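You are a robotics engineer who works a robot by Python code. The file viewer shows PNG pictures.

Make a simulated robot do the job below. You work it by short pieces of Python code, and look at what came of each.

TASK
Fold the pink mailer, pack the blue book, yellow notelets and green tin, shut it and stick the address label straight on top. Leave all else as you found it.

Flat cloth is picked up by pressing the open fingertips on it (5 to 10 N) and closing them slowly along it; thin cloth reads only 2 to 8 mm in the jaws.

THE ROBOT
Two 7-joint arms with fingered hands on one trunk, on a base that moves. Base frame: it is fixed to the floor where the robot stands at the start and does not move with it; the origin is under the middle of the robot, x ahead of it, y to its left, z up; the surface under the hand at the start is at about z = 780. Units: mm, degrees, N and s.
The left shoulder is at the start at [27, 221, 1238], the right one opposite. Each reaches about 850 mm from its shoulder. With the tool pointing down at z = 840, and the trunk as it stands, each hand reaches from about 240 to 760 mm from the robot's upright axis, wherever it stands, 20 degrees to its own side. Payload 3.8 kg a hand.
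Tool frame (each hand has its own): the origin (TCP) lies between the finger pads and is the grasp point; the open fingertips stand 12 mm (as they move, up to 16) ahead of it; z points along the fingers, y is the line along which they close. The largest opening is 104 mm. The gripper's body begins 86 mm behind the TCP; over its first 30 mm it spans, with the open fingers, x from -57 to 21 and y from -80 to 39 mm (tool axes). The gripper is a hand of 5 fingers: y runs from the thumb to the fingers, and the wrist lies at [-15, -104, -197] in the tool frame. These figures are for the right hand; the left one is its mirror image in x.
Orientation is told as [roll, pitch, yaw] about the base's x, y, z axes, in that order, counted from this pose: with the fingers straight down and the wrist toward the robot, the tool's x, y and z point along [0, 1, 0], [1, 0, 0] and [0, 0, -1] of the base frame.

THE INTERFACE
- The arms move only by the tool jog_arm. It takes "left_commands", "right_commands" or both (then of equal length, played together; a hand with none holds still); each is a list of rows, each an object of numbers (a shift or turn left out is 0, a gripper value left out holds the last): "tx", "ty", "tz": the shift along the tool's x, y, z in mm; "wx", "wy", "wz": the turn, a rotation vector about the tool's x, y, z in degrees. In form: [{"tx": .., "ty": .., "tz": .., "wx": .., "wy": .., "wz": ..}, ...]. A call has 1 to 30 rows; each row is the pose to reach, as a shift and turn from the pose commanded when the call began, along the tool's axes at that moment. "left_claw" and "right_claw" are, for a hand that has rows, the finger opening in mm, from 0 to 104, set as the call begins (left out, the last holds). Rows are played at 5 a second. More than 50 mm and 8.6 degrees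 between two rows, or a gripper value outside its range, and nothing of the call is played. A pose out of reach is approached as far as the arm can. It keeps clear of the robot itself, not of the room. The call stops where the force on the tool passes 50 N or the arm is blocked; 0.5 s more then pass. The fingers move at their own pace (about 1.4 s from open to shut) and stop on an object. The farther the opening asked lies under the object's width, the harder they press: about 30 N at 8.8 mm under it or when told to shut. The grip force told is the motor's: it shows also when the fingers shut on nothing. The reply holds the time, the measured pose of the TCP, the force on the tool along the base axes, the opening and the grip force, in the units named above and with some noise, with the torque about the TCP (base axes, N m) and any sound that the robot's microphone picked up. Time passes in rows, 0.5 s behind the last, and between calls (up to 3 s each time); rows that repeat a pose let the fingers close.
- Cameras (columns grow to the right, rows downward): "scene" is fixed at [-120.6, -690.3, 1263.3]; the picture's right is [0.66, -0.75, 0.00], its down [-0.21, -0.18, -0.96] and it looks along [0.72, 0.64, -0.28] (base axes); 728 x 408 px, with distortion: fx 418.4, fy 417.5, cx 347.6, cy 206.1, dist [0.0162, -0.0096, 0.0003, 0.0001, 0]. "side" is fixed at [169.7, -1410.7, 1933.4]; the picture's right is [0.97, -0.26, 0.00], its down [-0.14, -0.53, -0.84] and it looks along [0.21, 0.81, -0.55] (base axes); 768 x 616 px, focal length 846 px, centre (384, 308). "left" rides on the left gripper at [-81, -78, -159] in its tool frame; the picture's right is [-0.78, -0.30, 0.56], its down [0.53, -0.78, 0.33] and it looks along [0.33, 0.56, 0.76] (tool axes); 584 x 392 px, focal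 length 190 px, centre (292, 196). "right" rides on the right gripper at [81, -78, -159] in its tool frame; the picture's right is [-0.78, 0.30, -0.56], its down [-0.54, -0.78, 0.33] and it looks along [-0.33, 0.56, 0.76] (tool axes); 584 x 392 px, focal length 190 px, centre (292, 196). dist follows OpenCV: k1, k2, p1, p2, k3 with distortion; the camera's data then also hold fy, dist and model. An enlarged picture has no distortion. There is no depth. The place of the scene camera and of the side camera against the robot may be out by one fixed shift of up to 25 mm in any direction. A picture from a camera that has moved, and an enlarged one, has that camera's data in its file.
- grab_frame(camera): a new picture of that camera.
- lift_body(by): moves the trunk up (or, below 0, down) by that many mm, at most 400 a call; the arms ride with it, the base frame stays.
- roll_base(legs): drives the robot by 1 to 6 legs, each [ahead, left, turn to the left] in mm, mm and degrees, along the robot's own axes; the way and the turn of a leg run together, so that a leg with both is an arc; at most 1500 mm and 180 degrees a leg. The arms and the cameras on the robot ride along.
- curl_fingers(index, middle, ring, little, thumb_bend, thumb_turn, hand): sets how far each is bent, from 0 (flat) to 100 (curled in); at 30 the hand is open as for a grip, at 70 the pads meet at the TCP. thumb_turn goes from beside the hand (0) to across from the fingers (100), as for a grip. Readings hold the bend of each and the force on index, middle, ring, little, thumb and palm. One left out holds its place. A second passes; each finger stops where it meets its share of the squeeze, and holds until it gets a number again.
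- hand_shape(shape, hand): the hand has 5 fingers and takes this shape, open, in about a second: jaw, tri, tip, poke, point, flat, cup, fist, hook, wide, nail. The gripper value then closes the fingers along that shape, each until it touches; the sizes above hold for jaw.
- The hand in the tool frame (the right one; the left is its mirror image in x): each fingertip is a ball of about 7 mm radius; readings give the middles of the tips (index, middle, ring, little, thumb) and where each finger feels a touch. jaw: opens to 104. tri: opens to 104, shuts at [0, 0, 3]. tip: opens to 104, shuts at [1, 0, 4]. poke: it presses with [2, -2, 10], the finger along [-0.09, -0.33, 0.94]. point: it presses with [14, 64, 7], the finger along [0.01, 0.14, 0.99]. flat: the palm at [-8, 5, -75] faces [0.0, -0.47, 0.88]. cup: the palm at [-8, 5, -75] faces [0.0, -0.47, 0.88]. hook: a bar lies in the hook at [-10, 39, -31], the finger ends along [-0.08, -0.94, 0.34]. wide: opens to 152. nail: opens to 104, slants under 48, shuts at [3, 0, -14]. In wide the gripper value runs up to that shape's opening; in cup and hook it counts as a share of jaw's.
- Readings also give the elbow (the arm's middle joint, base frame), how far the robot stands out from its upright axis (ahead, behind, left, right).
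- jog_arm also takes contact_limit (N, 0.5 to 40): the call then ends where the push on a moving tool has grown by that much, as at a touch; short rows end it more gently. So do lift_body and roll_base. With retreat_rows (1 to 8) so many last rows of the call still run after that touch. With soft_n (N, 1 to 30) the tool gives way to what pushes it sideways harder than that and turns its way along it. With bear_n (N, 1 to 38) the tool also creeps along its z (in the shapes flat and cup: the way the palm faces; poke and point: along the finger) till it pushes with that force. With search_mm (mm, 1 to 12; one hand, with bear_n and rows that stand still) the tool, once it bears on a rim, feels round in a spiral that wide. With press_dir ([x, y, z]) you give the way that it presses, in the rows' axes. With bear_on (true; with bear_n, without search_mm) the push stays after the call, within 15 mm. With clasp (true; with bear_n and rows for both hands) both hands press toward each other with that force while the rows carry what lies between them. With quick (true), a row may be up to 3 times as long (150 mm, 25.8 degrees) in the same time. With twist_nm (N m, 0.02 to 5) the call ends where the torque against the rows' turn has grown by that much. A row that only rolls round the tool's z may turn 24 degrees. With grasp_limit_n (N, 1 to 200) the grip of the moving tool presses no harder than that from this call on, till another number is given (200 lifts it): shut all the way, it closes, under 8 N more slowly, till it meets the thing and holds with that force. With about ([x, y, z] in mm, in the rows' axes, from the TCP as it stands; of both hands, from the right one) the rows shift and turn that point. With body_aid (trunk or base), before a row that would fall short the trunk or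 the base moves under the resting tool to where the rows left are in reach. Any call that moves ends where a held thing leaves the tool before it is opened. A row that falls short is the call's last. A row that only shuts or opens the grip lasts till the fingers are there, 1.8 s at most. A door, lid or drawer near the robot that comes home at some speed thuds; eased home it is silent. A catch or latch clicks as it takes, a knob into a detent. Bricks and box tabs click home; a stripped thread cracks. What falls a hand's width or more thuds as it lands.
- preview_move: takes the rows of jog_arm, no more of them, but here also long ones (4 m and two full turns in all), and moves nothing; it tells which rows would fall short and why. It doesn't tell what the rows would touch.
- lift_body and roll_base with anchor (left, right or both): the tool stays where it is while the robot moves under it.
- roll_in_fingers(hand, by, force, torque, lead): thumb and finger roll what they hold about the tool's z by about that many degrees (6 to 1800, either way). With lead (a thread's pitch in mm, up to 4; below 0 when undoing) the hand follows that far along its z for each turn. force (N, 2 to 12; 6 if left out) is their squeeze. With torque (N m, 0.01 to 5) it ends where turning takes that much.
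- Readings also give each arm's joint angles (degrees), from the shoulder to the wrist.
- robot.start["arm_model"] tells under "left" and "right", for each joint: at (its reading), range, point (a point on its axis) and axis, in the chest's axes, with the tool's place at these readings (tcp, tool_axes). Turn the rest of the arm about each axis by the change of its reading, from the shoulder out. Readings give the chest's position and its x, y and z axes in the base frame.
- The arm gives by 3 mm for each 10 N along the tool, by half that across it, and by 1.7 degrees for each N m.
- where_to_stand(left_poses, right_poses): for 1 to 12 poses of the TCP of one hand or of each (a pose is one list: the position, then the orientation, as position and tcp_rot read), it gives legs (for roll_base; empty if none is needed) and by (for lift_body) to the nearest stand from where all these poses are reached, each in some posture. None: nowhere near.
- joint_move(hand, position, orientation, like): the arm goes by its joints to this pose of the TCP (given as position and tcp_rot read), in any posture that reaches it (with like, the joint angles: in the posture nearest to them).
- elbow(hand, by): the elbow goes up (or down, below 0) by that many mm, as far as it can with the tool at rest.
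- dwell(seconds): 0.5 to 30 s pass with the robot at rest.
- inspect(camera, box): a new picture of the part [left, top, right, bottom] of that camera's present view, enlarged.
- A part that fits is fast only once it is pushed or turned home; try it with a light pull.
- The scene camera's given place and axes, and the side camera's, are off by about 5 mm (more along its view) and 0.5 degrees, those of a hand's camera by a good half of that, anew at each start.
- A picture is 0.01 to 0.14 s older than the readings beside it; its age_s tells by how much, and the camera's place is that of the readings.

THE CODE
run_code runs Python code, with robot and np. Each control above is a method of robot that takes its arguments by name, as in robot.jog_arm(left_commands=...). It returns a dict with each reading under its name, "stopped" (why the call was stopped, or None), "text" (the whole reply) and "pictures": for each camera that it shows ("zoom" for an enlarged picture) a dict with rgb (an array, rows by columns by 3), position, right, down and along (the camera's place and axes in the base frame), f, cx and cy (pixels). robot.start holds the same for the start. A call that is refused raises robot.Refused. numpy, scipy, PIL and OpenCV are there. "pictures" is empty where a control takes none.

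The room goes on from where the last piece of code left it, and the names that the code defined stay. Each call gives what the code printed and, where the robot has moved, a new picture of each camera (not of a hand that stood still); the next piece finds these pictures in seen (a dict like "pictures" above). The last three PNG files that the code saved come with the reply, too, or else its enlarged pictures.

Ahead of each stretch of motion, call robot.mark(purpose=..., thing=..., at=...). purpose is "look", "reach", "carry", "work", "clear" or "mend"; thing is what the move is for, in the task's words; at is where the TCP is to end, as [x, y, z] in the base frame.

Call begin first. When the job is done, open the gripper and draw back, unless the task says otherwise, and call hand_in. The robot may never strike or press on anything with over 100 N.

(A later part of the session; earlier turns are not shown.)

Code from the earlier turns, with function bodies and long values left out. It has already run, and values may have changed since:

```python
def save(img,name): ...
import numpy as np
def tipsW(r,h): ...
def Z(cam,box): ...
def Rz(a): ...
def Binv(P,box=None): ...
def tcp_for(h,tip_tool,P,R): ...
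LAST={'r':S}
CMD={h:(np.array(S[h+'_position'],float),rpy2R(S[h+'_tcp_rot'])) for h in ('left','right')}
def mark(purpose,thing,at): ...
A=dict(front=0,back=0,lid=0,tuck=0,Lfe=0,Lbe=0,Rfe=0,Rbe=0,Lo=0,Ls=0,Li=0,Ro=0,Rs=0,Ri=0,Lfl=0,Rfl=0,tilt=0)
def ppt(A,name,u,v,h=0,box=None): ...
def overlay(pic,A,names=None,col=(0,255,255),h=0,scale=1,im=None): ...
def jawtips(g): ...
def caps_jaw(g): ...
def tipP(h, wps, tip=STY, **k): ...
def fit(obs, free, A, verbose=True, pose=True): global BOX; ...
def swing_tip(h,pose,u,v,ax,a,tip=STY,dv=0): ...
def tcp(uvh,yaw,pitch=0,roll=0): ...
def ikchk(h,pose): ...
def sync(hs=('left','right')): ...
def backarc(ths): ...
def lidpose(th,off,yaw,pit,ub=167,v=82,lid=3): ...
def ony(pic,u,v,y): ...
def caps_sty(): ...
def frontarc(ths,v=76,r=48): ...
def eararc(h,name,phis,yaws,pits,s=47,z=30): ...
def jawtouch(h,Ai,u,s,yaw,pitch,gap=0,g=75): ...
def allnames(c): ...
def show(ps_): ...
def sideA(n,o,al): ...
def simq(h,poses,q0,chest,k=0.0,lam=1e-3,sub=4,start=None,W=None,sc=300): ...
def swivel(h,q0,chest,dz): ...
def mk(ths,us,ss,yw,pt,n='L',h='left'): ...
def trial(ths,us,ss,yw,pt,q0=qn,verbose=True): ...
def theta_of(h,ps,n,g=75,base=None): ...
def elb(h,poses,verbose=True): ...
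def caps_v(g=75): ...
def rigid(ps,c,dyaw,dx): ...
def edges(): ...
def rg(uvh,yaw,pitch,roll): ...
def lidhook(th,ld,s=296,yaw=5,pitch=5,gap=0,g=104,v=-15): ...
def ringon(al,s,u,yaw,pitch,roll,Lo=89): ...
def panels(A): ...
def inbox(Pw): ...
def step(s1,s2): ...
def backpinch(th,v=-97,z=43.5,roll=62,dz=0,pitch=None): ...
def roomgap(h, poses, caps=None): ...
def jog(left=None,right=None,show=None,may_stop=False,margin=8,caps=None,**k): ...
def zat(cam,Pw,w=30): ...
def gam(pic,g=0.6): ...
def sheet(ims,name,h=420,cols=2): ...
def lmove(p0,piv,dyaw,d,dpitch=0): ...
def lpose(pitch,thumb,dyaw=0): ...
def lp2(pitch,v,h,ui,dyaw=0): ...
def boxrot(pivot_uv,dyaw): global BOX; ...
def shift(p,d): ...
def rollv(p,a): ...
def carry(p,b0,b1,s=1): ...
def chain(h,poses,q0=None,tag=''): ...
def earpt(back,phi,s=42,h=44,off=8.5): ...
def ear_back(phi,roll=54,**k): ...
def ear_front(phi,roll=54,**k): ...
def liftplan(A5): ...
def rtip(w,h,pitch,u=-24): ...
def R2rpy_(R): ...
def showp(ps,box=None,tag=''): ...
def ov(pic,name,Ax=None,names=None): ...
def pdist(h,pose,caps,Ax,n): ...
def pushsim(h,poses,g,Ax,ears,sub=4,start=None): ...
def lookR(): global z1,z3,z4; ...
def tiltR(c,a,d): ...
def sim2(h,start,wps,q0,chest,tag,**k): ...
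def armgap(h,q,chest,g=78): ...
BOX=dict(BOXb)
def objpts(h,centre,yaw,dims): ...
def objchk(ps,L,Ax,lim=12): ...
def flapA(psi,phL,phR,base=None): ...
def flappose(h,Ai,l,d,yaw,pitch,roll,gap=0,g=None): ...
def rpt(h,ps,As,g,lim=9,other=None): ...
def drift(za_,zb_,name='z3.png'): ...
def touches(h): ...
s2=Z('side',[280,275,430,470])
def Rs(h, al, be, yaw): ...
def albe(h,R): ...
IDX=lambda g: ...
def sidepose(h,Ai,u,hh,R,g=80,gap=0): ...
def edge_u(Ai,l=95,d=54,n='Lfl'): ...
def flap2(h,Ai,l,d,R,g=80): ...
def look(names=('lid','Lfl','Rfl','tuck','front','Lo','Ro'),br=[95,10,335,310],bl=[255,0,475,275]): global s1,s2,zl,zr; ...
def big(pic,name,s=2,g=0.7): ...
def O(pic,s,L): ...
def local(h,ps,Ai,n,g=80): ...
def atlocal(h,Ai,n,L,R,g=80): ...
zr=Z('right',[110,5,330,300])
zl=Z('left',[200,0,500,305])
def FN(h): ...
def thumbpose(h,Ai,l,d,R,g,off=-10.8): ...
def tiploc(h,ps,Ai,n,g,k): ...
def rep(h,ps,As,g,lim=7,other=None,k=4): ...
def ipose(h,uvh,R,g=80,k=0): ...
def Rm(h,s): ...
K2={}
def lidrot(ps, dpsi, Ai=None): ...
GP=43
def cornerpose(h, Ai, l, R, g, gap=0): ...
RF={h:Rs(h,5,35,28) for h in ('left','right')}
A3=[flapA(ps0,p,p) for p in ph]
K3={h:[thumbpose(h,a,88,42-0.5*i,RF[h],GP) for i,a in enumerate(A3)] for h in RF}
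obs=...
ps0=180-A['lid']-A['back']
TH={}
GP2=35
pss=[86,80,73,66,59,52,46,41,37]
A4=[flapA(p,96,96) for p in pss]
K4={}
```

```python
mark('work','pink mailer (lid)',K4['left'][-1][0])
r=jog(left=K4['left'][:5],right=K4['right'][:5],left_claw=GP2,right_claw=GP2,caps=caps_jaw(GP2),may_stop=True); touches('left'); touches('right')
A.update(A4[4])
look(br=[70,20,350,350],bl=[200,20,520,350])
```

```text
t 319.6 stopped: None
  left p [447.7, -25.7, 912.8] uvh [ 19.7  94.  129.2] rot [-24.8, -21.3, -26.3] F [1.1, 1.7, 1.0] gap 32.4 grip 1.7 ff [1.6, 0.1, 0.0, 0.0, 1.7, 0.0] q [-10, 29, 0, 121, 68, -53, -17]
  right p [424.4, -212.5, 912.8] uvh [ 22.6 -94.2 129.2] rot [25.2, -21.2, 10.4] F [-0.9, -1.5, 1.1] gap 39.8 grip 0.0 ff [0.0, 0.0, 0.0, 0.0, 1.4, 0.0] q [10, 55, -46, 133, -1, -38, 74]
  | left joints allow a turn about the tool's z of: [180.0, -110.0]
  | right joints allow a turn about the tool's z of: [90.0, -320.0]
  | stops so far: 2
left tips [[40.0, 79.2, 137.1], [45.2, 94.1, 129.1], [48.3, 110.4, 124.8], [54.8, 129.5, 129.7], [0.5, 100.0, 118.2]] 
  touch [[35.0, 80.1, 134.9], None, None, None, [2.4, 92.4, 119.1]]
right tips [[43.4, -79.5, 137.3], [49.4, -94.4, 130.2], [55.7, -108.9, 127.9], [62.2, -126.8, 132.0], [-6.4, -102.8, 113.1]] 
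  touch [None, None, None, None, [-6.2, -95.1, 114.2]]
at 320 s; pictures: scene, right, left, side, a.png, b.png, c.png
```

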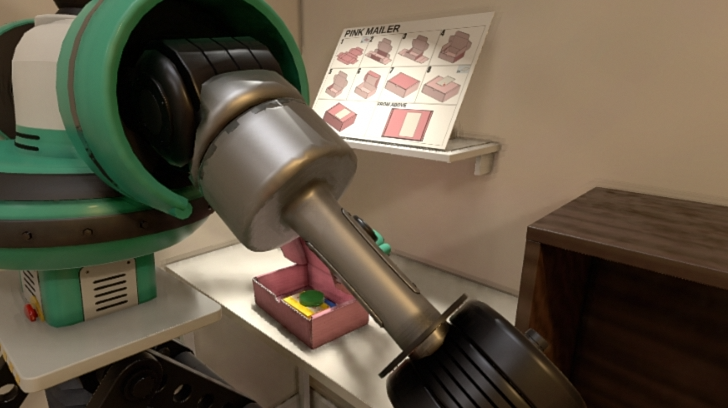

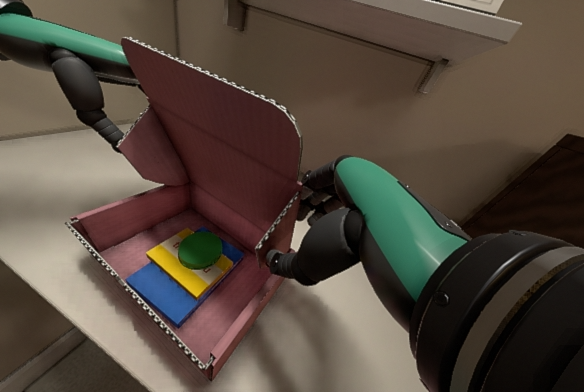

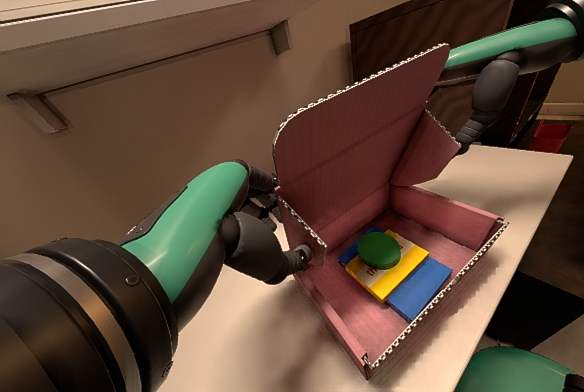

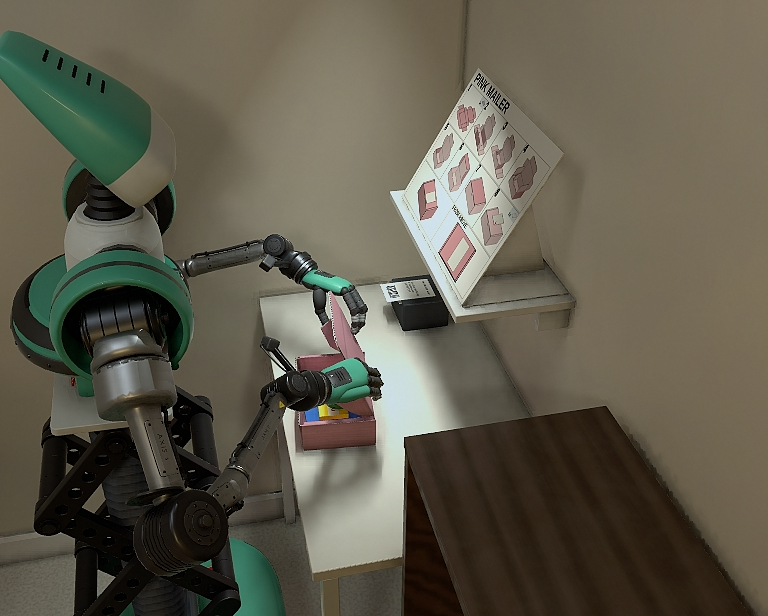

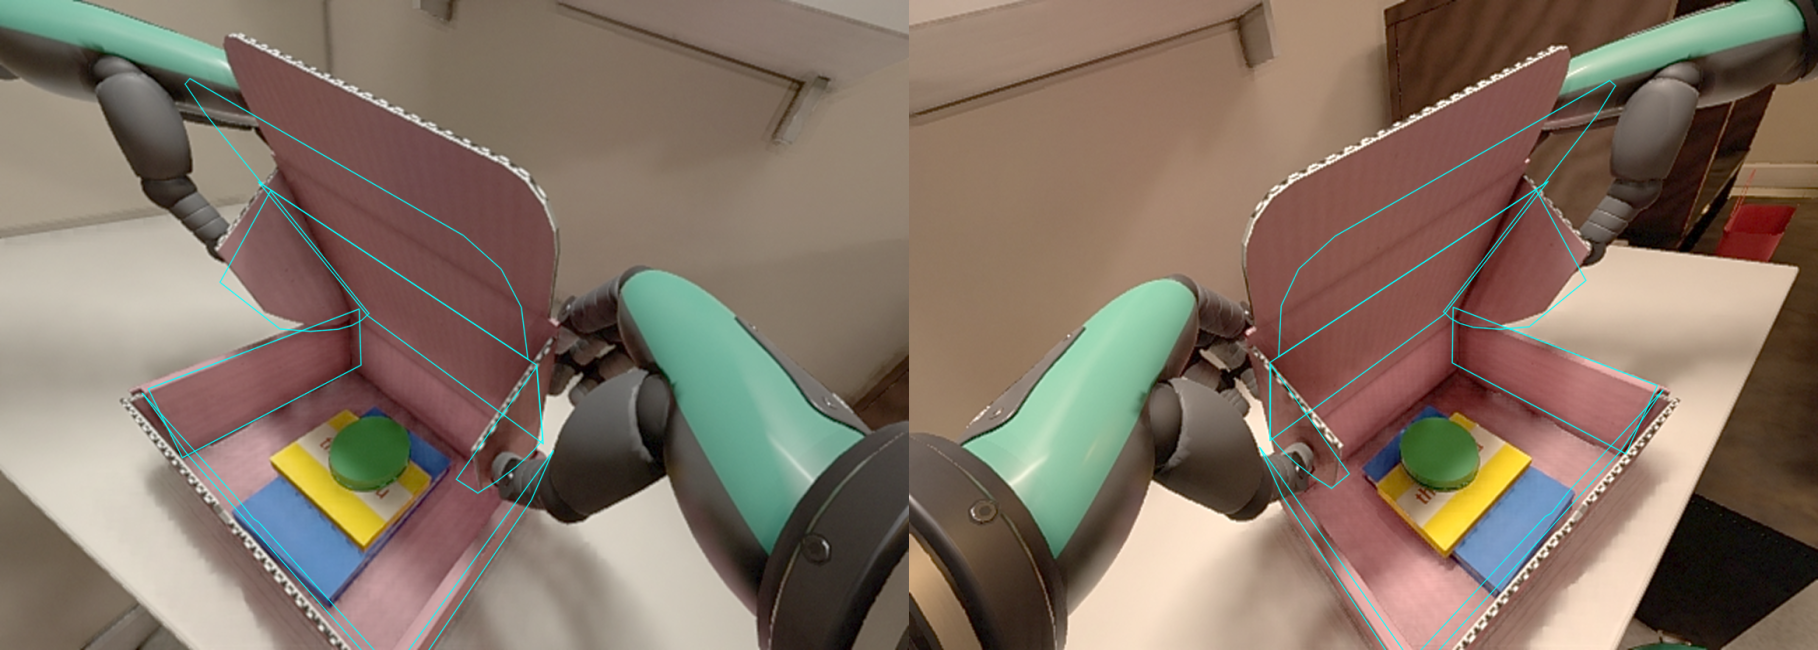

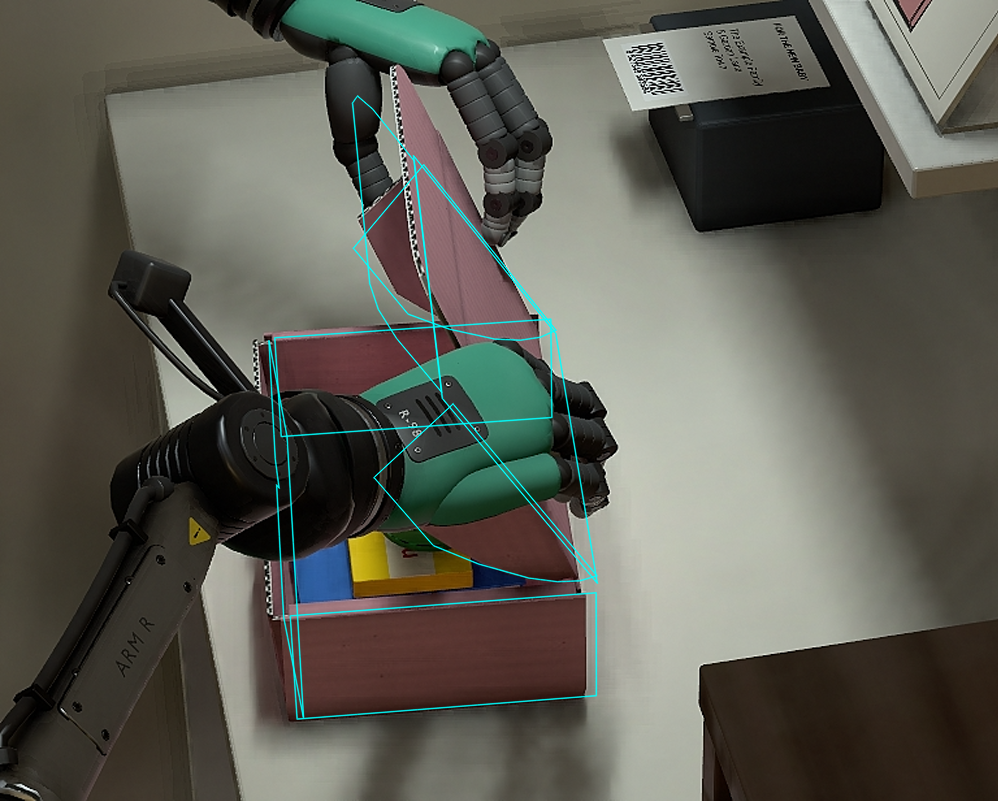

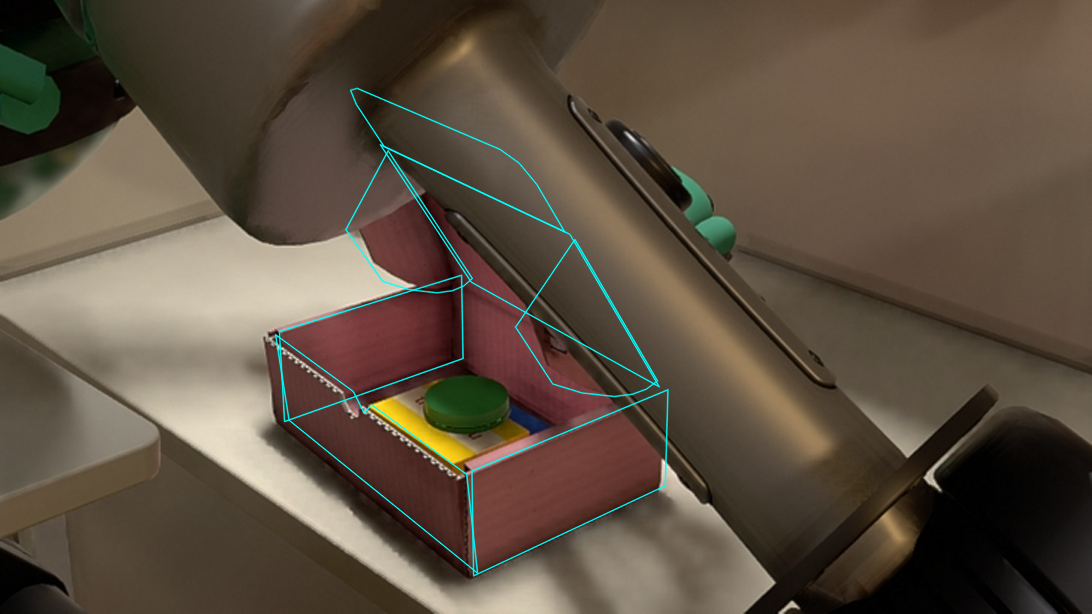

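```python
zr=Z('right',[55,25,325,392]); zl=Z('left',[255,30,525,392])
big(zr,'a.png'); big(zl,'b.png')
c1=Z('scene',[285,245,325,280]); c2=Z('scene',[335,280,375,315]); c3=Z('right',[150,160,215,215]); c4=Z('left',[370,160,435,215]); c5=Z('side',[335,335,385,375]); c6=Z('side',[345,400,395,440])
sheet([gam(c,0.5)['rgb'] for c in (c1,c2,c3,c4,c5,c6)],'c.png',h=400,cols=3)
```

```text
at 320 s; pictures: a.png, b.png, c.png
```

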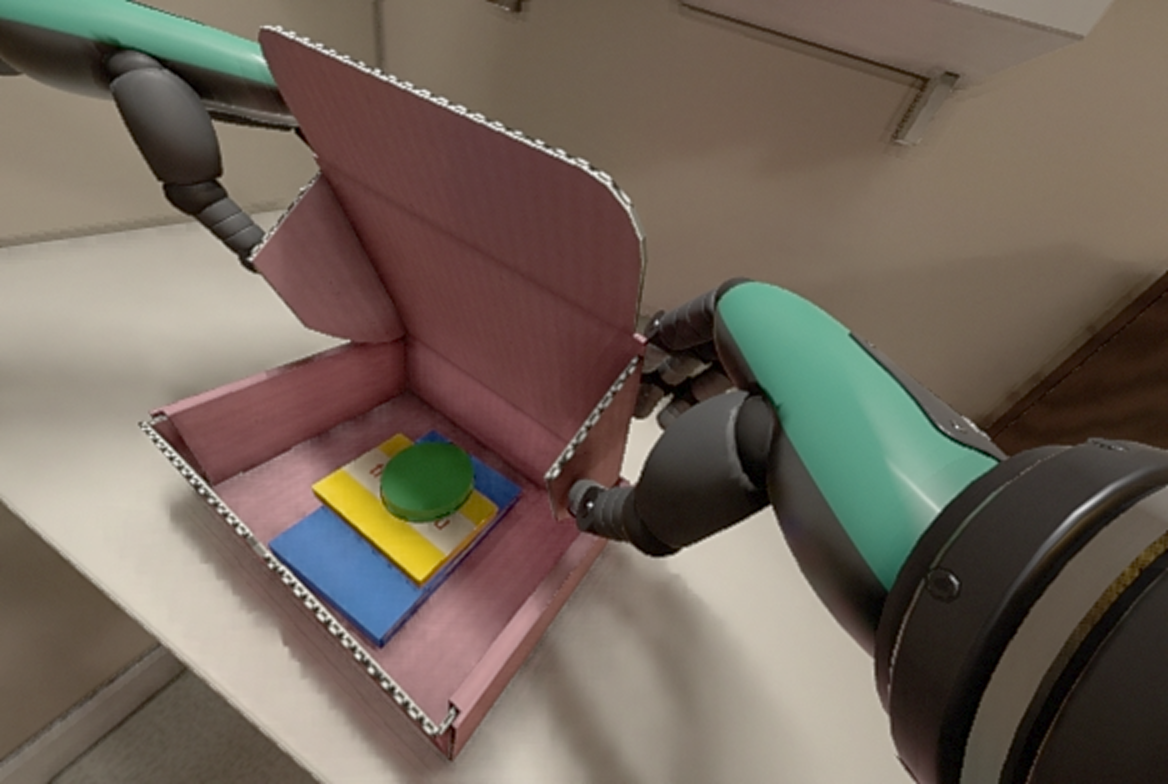

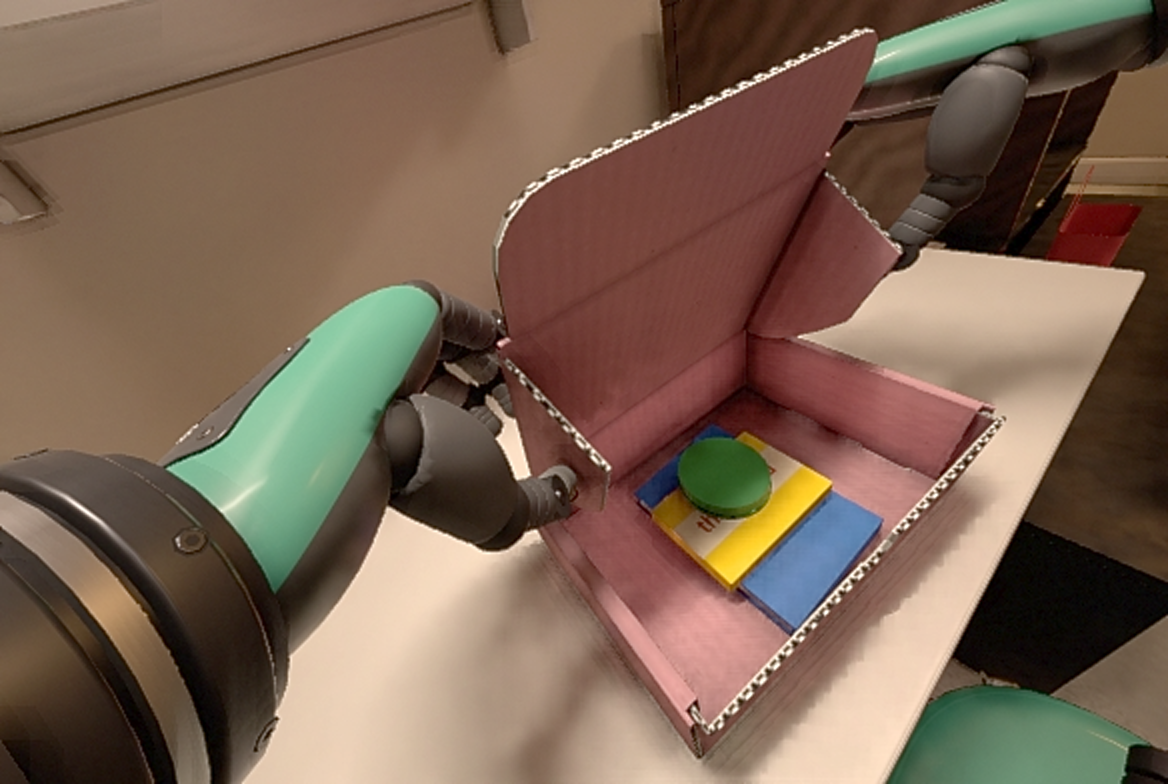

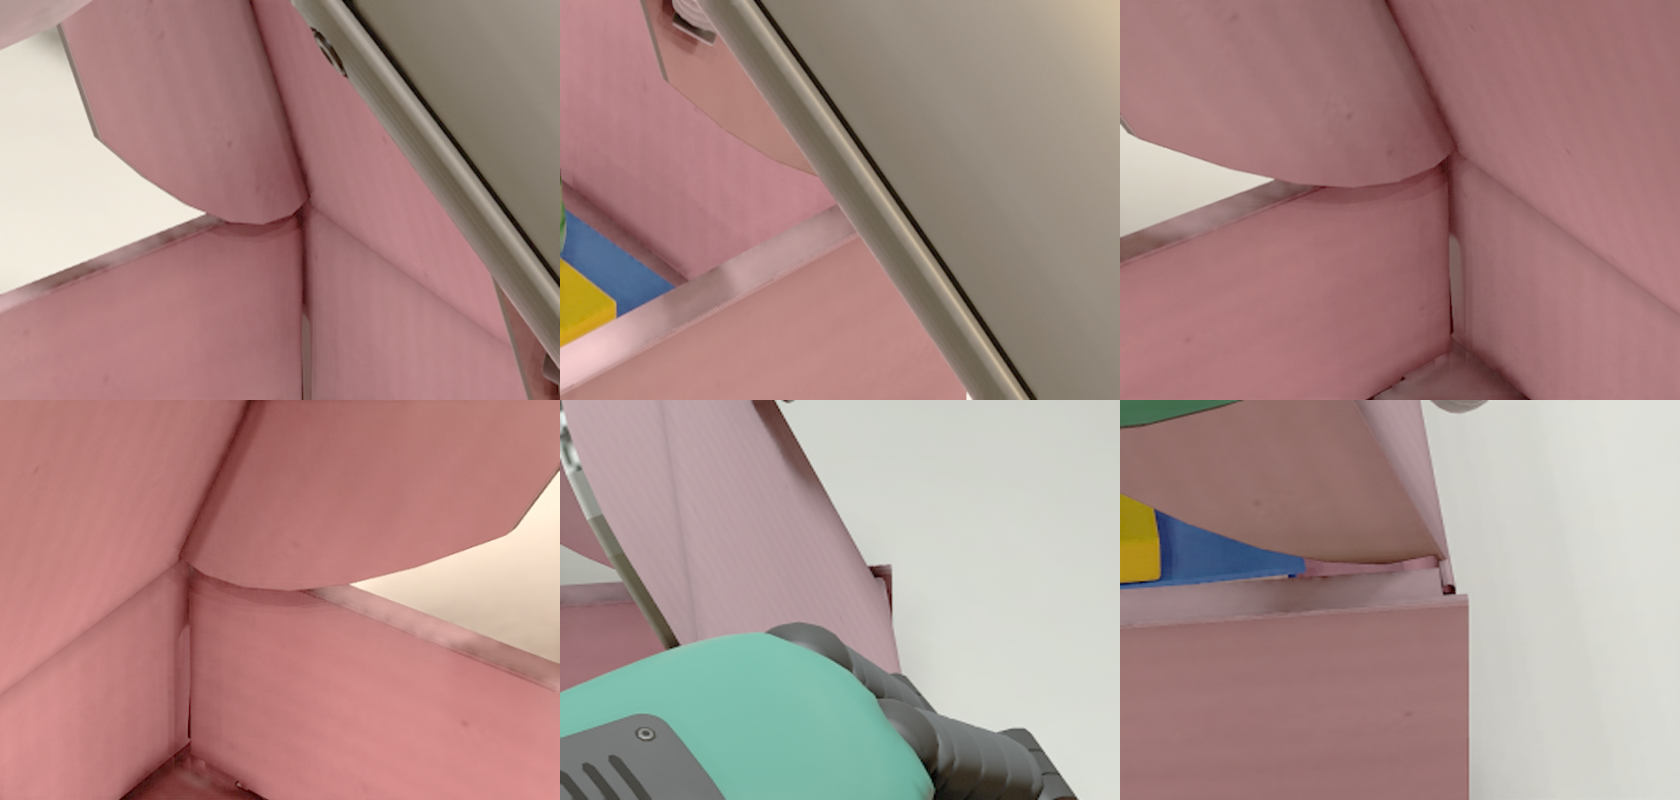

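```python
obs=O(zr,2,[(252,260,'Lfl',241,150.5,-1),(306,327,'Lfl',191,150.5,0),(315,156,'lid',266,96.5,0),(646,341,'lid',266,-96.5,-1.5),(546,480,'Rfl',241,-150.5,-1.5),(553,516,'Rfl',191,-150.5,-1.5),(407,389,'base',67.5,100.3,0),(140,425,'front',-132.3,105.3,-1.5),(436,735,'front',-132.3,-105.3,-1.5),(407,335,'lid',131.7,96.5,0)])
obs+=O(zl,2,[(829,154,'lid',266,-96.5,0),(902,251,'Rfl',241,-150.5,-1),(848,320,'Rfl',191,-150.5,0),(745,385,'base',67.5,-100.3,0),(499,344,'lid',266,96.5,-1.5),(1004,418,'front',-132.3,-105.3,-1.5),(709,733,'front',-132.3,105.3,-1.5),(609,470,'Lfl',241,150.5,-1.5),(604,508,'Lfl',191,150.5,-1.5),(745,331,'lid',131.7,-96.5,0)])
obs+=O(s2,1.3,[(358,218,'Lfl',241,150.5,-1),(291,720,'Ro',-70.5,-107.3,-3),(585,696,'Ro',70.5,-107.3,-3),(254,341,'front',-132.3,105.3,-1.5)])
fit(obs,['lid','Lfl','Rfl','front','back'],A)
ps0=180-A['lid']-A['back']; print('psi',ps0)
for h in RF:
    T=panels(A)[FN(h)][0]; T2=panels(A)['lid'][0]; tp=Binv(tipsW(LAST['r'],h))
    print(h,'thumb',((tp[4]-T[:3,3])@T[:3,:3]-[131.7,0,0]).round(1),'index',((tp[0]-T2[:3,3])@T2[:3,:3]-[131.7,0,0]).round(1), np.round(LAST['r'][h+'_fingertips'],1).tolist())
print(LAST['r']['text'])
```

```text
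c [ 409.2 -113.5] yaw -7.63 {'lid': np.float64(17.5), 'Lfl': np.float64(99.5), 'Rfl': np.float64(93.0), 'front': np.float64(84.3), 'back': np.float64(92.2)} err [1.1 2.1 1.6 1.5 0.8 1.7 2.1 1.1 0.5 0.5 0.5 1.1 0.7 2.2 1.5 1.4 0.4 1.9
 0.9 1.9 1.4 2.9 0.7 1.3]
psi 70.30219695717771
left thumb [ 73.7 132.2  -9.4] index [78.2 77.3 -8.4] [[-6.4, 25.2, 4.4], [11.1, 22.5, 4.6], [27.4, 18.9, 0.7], [43.8, 20.9, -11.9], [1.0, -22.7, 2.8]]
right thumb [  71.7 -142.   -11.8] index [ 77.6 -81.5 -10.6] [[6.2, 25.6, 4.3], [-11.3, 24.0, 3.8], [-26.7, 24.5, -0.5], [-42.3, 26.4, -11.9], [-0.8, -34.0, 4.1]]
t: 319.6
left_position: [447.7, -25.7, 912.8]
left_tcp_rot: [-24.8, -21.3, -26.3]
left_force: [1.1, 1.7, 1.0]
left_wrist_torque: [0.0, 0.02, -0.03]
left_finger_gap: 32.4
left_gripper_force: 1.7
left_shape: jaw
left_bend: [56.0, 58.0, 61.0, 61.0, 58.0, 100.0]
left_finger forces: [1.6, 0.1, 0.0, 0.0, 1.7, 0.0]
left_fingertips: [[-6.4, 25.2, 4.4], [11.1, 22.5, 4.6], [27.4, 18.9, 0.7], [43.8, 20.9, -11.9], [1.0, -22.7, 2.8]]
left_touch: [[-7.0, 19.7, 4.9], -, -, -, [-4.8, -18.5, 6.2]]
left_joint angles: [-9.5, 29.1, 0.1, 121.0, 67.9, -53.2, -16.7]
left_elbow: [31.8, 198.9, 980.9]
right_position: [424.4, -212.5, 912.8]
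right_tcp_rot: [25.2, -21.2, 10.4]
right_force: [-0.9, -1.5, 1.1]
right_wrist_torque: [-0.01, 0.03, 0.02]
right_finger_gap: 39.8
right_gripper_force: 0.0
right_shape: jaw
right_bend: [56.0, 57.0, 57.0, 57.0, 53.0, 100.0]
right_finger forces: [0.0, 0.0, 0.0, 0.0, 1.4, 0.0]
right_fingertips: [[6.2, 25.6, 4.3], [-11.3, 24.0, 3.8], [-26.7, 24.5, -0.5], [-42.3, 26.4, -11.9], [-0.8, -34.0, 4.1]]
right_touch: [-, -, -, -, [5.8, -31.2, 7.1]]
right_joint angles: [9.7, 55.2, -46.3, 133.3, -1.1, -38.5, 74.2]
right_elbow: [104.9, -608.6, 1054.4]
left joints allow a turn about the tool's z of: [180.0, -110.0]
right joints allow a turn about the tool's z of: [90.0, -320.0]
trunk travel left (down, up): [-309.0, 147.0]
robot x, y, heading: [31.8, -160.7, 0.4]
stands out: [477.0, 389.0, 434.0, 522.0]
chest position: [20.9, -165.1, 1238.2]
chest axes: [[0.9982, 0.008, -0.0589], [-0.008, 1.0, 0.0], [0.0589, 0.0005, 0.9983]]
stops so far: 2
at 320 s; pictures: none, as the robot has not moved
```

```python
TIPS={h:np.array(LAST['r'][h+'_fingertips'],float) for h in RF}
def tw(h,ps,k): return ps[0]+ps[1]@TIPS[h][k]
def loc(n,Ai,Pw): T=panels(Ai)[n][0]; return (Binv(Pw)-T[:3,3])@T[:3,:3]
pss=[66,61,56,51,47,45]; A4=[flapA(p,97,95) for p in pss]
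K4={}
for h in RF:
    sg=1 if h=='left' else -1; K4[h]=[]; a0,b0=albe(h,CMD[h][1])
    th0=loc(FN(h),A,tw(h,CMD[h],4)); ix0=loc('lid',A,tw(h,CMD[h],0)); print(h,a0,b0,th0.round(1),ix0.round(1))
    for i,(a,p) in enumerate(zip(A4,pss)):
        s=(ps0-p)/(ps0-45); R=Rs(h,a0+17*s,b0-5*s,28)
        pos=ppt(a,FN(h),*th0)-R@TIPS[h][4]
        n=panels(a)['lid'][0][:3,2]; n=Rz(BOX['yaw'])@n
        e=-7.8-loc('lid',a,pos+R@TIPS[h][0])[2]
        pos=pos+n*e
        K4[h].append((pos,R))
        print('  ',(loc(FN(h),a,tw(h,K4[h][-1],4))-[131.7,sg*96.5,0]).round(0),(loc('lid',a,tw(h,K4[h][-1],0))-[131.7,0,0]).round(0),Binv(tw(h,K4[h][-1],4)).round(0))
rep('left',K4['left'],A4,GP2,other=[('right',p,caps_jaw(GP2)) for p in K4['right']])
chain('left',K4['left']); chain('right',K4['right'])
print(roomgap('left',K4['left'],caps_jaw(GP2)),roomgap('right',K4['right'],caps_jaw(GP2)))
```

```text
left 11.7 31.0 [205.9 132.2  -9.9] [210.5  77.7  -8.3]
   [ 74.  37. -10.] [77. 80. -8.] [  2. 100. 114.]
   [ 74.  37. -10.] [75. 80. -8.] [ -2. 100. 108.]
   [ 74.  37. -10.] [73. 80. -8.] [ -6. 100. 102.]
   [ 74.  37. -10.] [71. 80. -8.] [ -9. 100.  95.]
   [ 74.  36. -10.] [70. 79. -8.] [-11. 100.  90.]
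   [ 74.  36. -10.] [69. 79. -8.] [-12. 100.  88.]
right 12.1 30.9 [ 205.5 -141.6  -12.1] [211.4 -81.8 -11.1]
   [ 74. -48. -12.] [ 78. -80.  -8.] [  -8. -103.  109.]
   [ 74. -48. -12.] [ 75. -80.  -8.] [ -12. -103.  102.]
   [ 74. -48. -12.] [ 73. -80.  -8.] [ -15. -103.   95.]
   [ 74. -48. -12.] [ 71. -80.  -8.] [ -18. -103.   88.]
   [ 74. -48. -12.] [ 69. -79.  -8.] [ -19. -103.   82.]
   [ 74. -48. -12.] [ 69. -79.  -8.] [ -20. -103.   79.]
0 th [ -1. 100. 113.] ix [ 41.  80. 134.] {'indextip|lid': -2.7, 'thumbtip|Lfl': -1.0, 'middletip|lid': 1.5, 'index2|lid': 2.1, 'middletip|Lfl': 2.9}
1 th [ -5. 100. 107.] ix [ 35.  81. 130.] {'indextip|lid': -2.7, 'thumbtip|Lfl': -1.0, 'middletip|lid': 1.2, 'index2|lid': 2.4, 'middletip|Lfl': 2.5}
2 th [ -9. 100. 100.] ix [ 30.  81. 125.] {'indextip|lid': -2.7, 'thumbtip|Lfl': -1.1, 'middletip|lid': 0.9, 'middletip|Lfl': 2.3, 'index2|lid': 2.7, 'thumb1|Lfl': 6.7}
3 th [-12. 100.  94.] ix [ 26.  80. 120.] {'indextip|lid': -2.7, 'thumbtip|Lfl': -1.1, 'middletip|lid': 0.8, 'middletip|Lfl': 2.1, 'index2|lid': 2.9, 'thumb1|Lfl': 6.0}
4 th [-14. 100.  89.] ix [ 23.  80. 116.] {'indextip|lid': -2.7, 'thumbtip|Lfl': -1.1, 'middletip|lid': 0.8, 'middletip|Lfl': 2.1, 'index2|lid': 3.1, 'thumb1|Lfl': 5.6}
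5 th [-15. 100.  86.] ix [ 22.  80. 114.] {'indextip|lid': -2.7, 'thumbtip|Lfl': -1.1, 'middletip|lid': 0.8, 'middletip|Lfl': 2.1, 'index2|lid': 3.2, 'thumb1|Lfl': 5.3}
 6 elbow [-41. 181. 981.] [ 15. 196. 989.] q [-25.  25.   1. 124.  72. -34. -43.] margin [ 41.  48. 145.  20.  92.  65. 129.] err 0.0 maxstep 6.0
 6 elbow [  44. -607. 1017.] [  93. -579. 1048.] q [ -7.  46. -46. 131. -42. -38.  79.] margin [ 59.  69. 101.  10. 122.  76.  93.] err 0.0 maxstep 8.0
{'cab': (477.8, 'indextip', 0), 'shelf': (159.8, 'palm', 0), 'wallL': (104.7, 'elbow', 0), 'wallB': (284.3, 'little1', 0), 'disp': (153.9, 'little2', 0), 'table': (143.6, 'wrist', 5)} {'cab': (182.2, 'wmotor', 0), 'shelf': (189.5, 'palm', 0), 'wallL': (556.8, 'cam', 5), 'wallB': (320.5, 'ring1', 0), 'disp': (347.6, 'indextip', 0), 'table': (142.7, 'wrist', 5)}
at 320 s; pictures: none, as the robot has not moved
```

```python
mark('work','pink mailer (lid)',K4['left'][-1][0])
r=jog(left=K4['left'],right=K4['right'],caps=caps_jaw(GP2),may_stop=True); touches('left'); touches('right')
A.update(A4[-1])
look(br=[20,25,325,392],bl=[255,30,560,392])
big(zr,'a.png'); big(zl,'b.png'); save(overlay(s2,A,['lid','Lfl','Rfl','tuck','front','Lo','Ro'],scale=1.3),'c.png')
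```

```text
t 321.5 stopped: None
  left p [425.0, -21.1, 886.0] uvh [  3.4  93.7 102.4] rot [-11.7, -34.7, -28.7] F [-0.1, 2.0, 0.7] gap 35.2 grip 0.4 ff [1.0, 0.1, 0.0, 0.0, 1.6, 0.0] q [-25, 24, 2, 125, 72, -34, -43]
  right p [401.9, -206.8, 888.6] uvh [  5.2 -93.4 105. ] rot [11.6, -34.9, 13.4] F [0.5, -1.5, 2.3] gap 28.9 grip 0.9 ff [1.5, 0.0, 0.1, 0.1, 1.8, 0.0] q [-6, 46, -47, 132, -41, -39, 79]
  | left joints allow a turn about the tool's z of: [270.0, -30.0]
  | right joints allow a turn about the tool's z of: [70.0, -310.0]
  | stops so far: 2
left tips [[21.8, 79.0, 114.3], [28.9, 94.2, 111.6], [30.8, 111.8, 108.0], [34.2, 130.4, 116.6], [-14.5, 101.5, 85.8]] 
  touch [[17.5, 80.4, 110.0], None, None, None, [-12.6, 95.3, 86.2]]
right tips [[20.4, -81.6, 114.4], [27.0, -95.1, 111.6], [28.9, -112.7, 109.4], [33.1, -130.9, 117.6], [-11.1, -99.9, 89.0]] 
  touch [[16.7, -79.5, 110.0], None, None, None, [-10.7, -94.3, 88.7]]
at 321 s; pictures: scene, right, left, side, a.png, b.png, c.png
```

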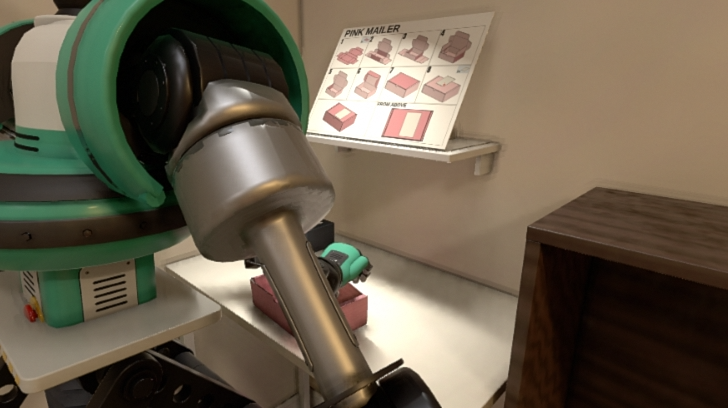

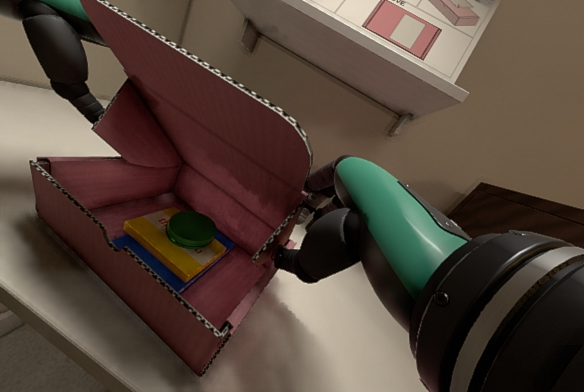

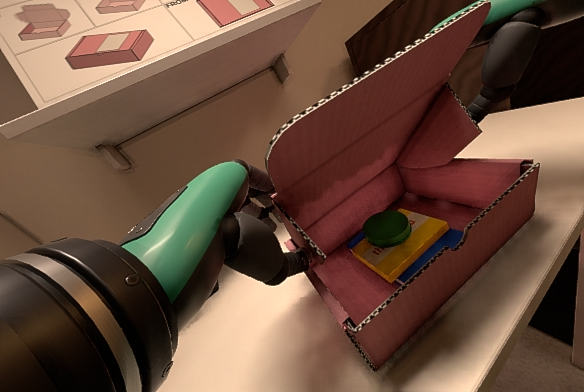

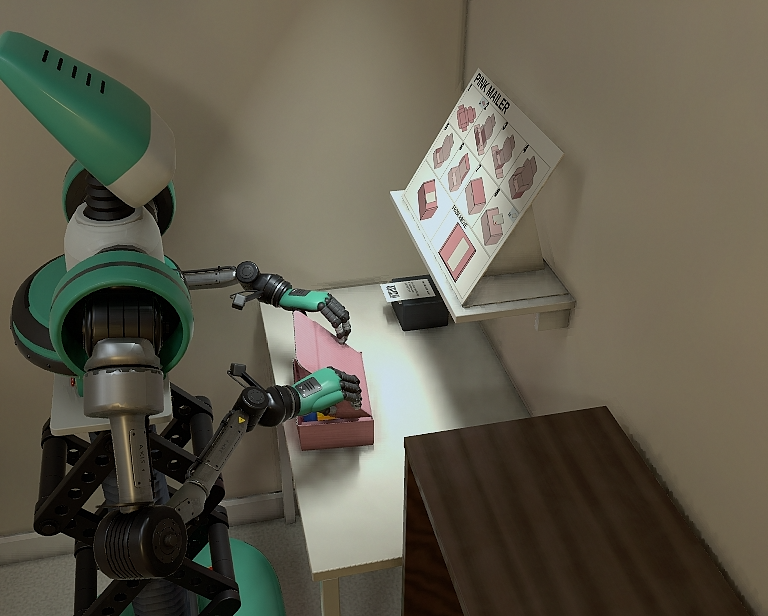

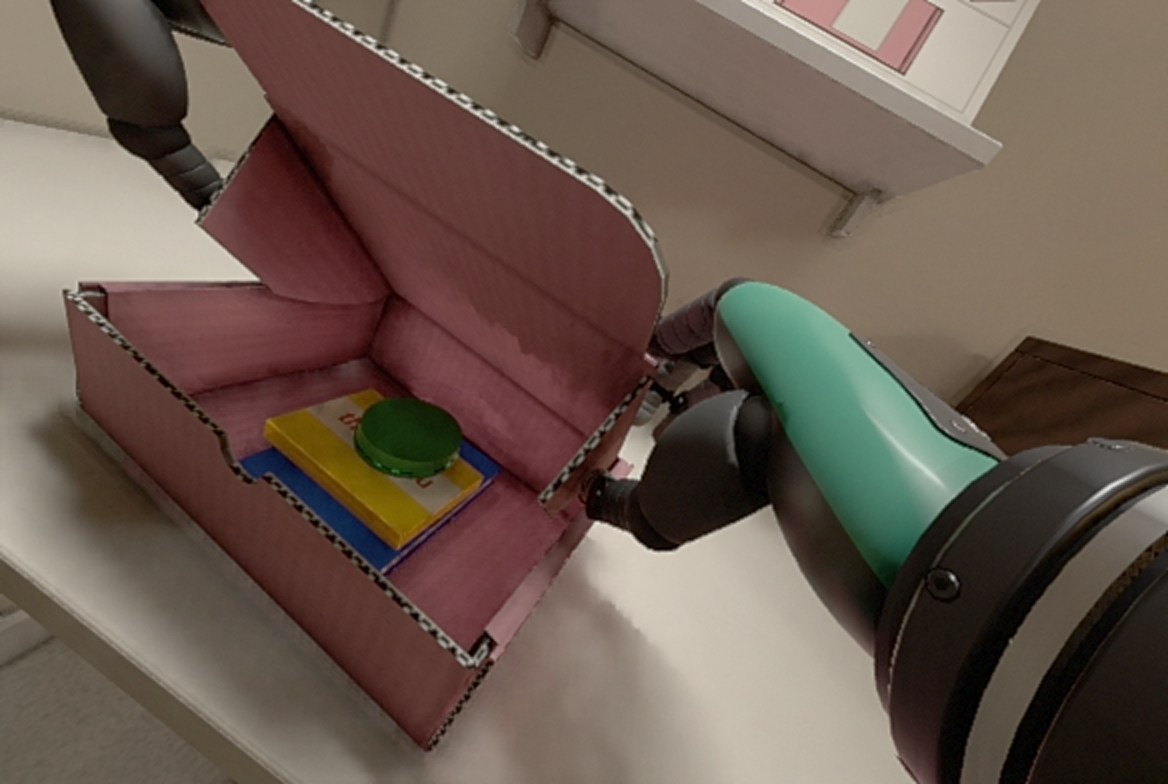

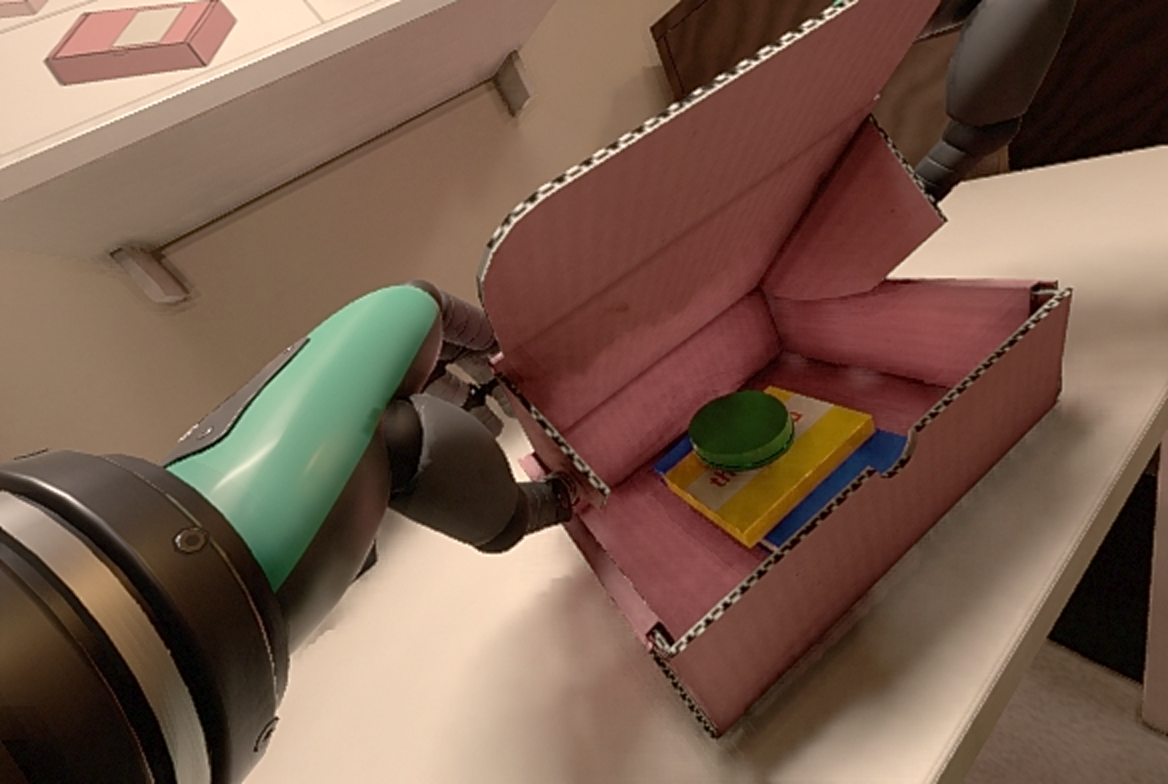

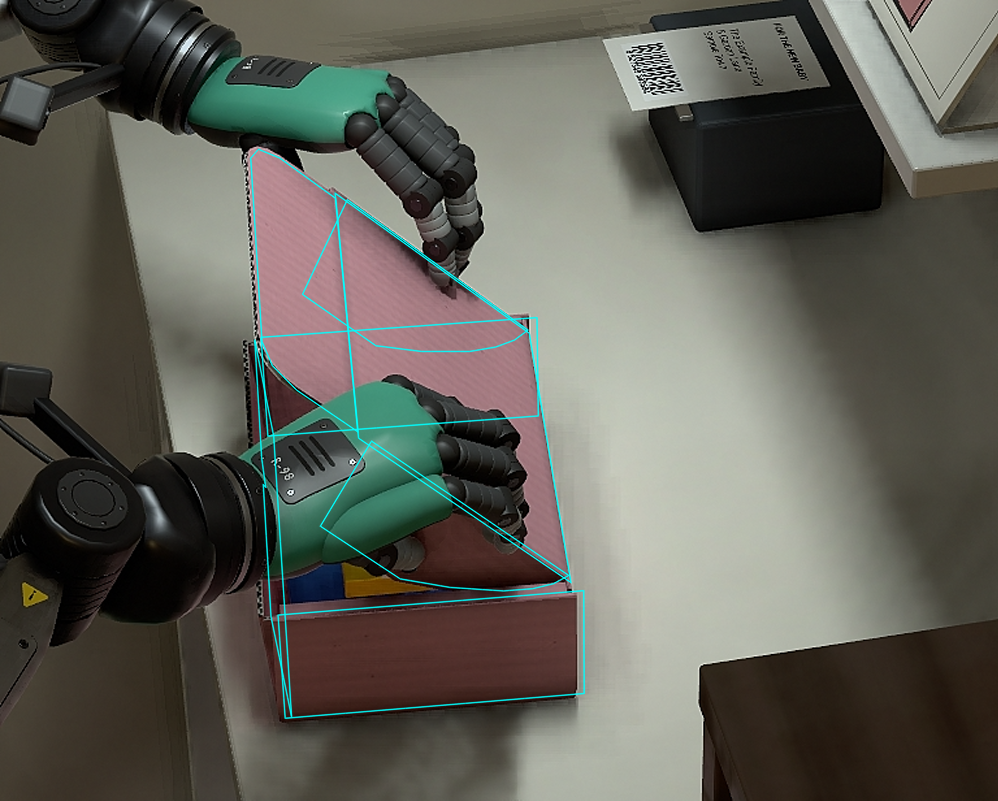

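```python
obs=O(zr,2,[(199,222,'Lfl',241,150.5,-1),(264,95,'lid',266,96.5,0),(655,361,'lid',266,-96.5,-1.5),(541,501,'Rfl',241,-150.5,-1.5),(368,356,'base',67.5,100.3,0),(66,291,'front',-132.3,105.3,-1.5),(472,665,'front',-132.3,-105.3,-1.5),(78,405,'front',-69,105.3,-3),(428,749,'front',-69,-105.3,-3),(392,293,'lid',131.7,96.5,0)])
obs+=O(zl,2,[(878,96,'lid',266,-96.5,0),(946,219,'Rfl',241,-150.5,-1),(781,350,'base',67.5,-100.3,0),(492,360,'lid',266,96.5,-1.5),(1070,291,'front',-132.3,-105.3,-1.5),(671,657,'front',-132.3,105.3,-1.5),(609,496,'Lfl',241,150.5,-1.5),(718,735,'front',-69,105.3,-3),(1061,398,'front',-69,-105.3,-3),(760,286,'lid',131.7,-96.5,0)])
obs+=O(s2,1.3,[(332,188,'lid',266,96.5,-3),(281,720,'Ro',-70.5,-107.3,-3),(578,697,'Ro',70.5,-107.3,-3),(246,342,'front',-132.3,105.3,-1.5)])
fit(obs,['lid','Lfl','Rfl','front','back'],A)
ps0=180-A['lid']-A['back']; print('psi',ps0)
for h in RF:
    TIPS[h]=np.array(LAST['r'][h+'_fingertips'],float); tp=tipsW(LAST['r'],h)
    print(h,'thumb',(loc(FN(h),A,tp[4])-[131.7,0,0]).round(1),'index',(loc('lid',A,tp[0])-[131.7,0,0]).round(1), TIPS[h].tolist(),LAST['r'][h+'_bend'])
print('hinge',Binv(ppt(A,'lid',131.7,0,-1.5)).round(1),'front top',Binv(ppt(A,'front',-132.3,30,0)).round(1),'crease',Binv(ppt(A,'lid',266,0,-1.5)).round(1),'edge',Binv(ppt(A,'tuck',322.5,0,-1.5)).round(1))
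sheet([overlay(gam(zr),A,scale=2),overlay(gam(zl),A,scale=2)],'a.png',h=650)
cz=Z('side',[440,170,530,290]); save(cz['rgb'],'b.png'); cz2=Z('scene',[335,40,480,150]); save(cz2['rgb'],'c.png')
```

```text
c [ 406.3 -113. ] yaw -7.5 {'lid': np.float64(40.9), 'Lfl': np.float64(96.5), 'Rfl': np.float64(95.4), 'front': np.float64(83.8), 'back': np.float64(93.3)} err [1.8 1.  1.2 0.8 1.8 0.3 0.8 3.1 2.9 0.1 0.3 0.4 1.6 1.4 1.8 1.4 2.2 1.
 3.7 1.8 0.5 1.5 0.5 1.2]
psi 45.80890448205872
left thumb [ 71.2 133.5 -10.7] index [66.3 78.8 -9.5] [[-6.4, 25.2, 4.4], [10.6, 24.7, 3.8], [27.4, 18.9, 0.7], [43.8, 20.9, -11.9], [1.3, -25.5, 2.3]] [56.0, 57.0, 61.0, 61.0, 56.0, 100.0]
right thumb [  71.4 -129.4   -8.2] index [ 67.7 -81.7  -8.4] [[4.9, 20.5, 3.9], [-10.4, 20.0, 3.9], [-27.0, 15.0, -0.3], [-43.5, 17.5, -12.1], [-0.9, -23.5, 3.0]] [59.0, 60.0, 64.0, 64.0, 58.0, 100.0]
hinge [65.4 -0.  61.1] front top [-74.4  30.   61.6] crease [-28.3  -0.  157.4] edge [-67.6   0.  197.9]
at 321 s; pictures: a.png, b.png, c.png
```

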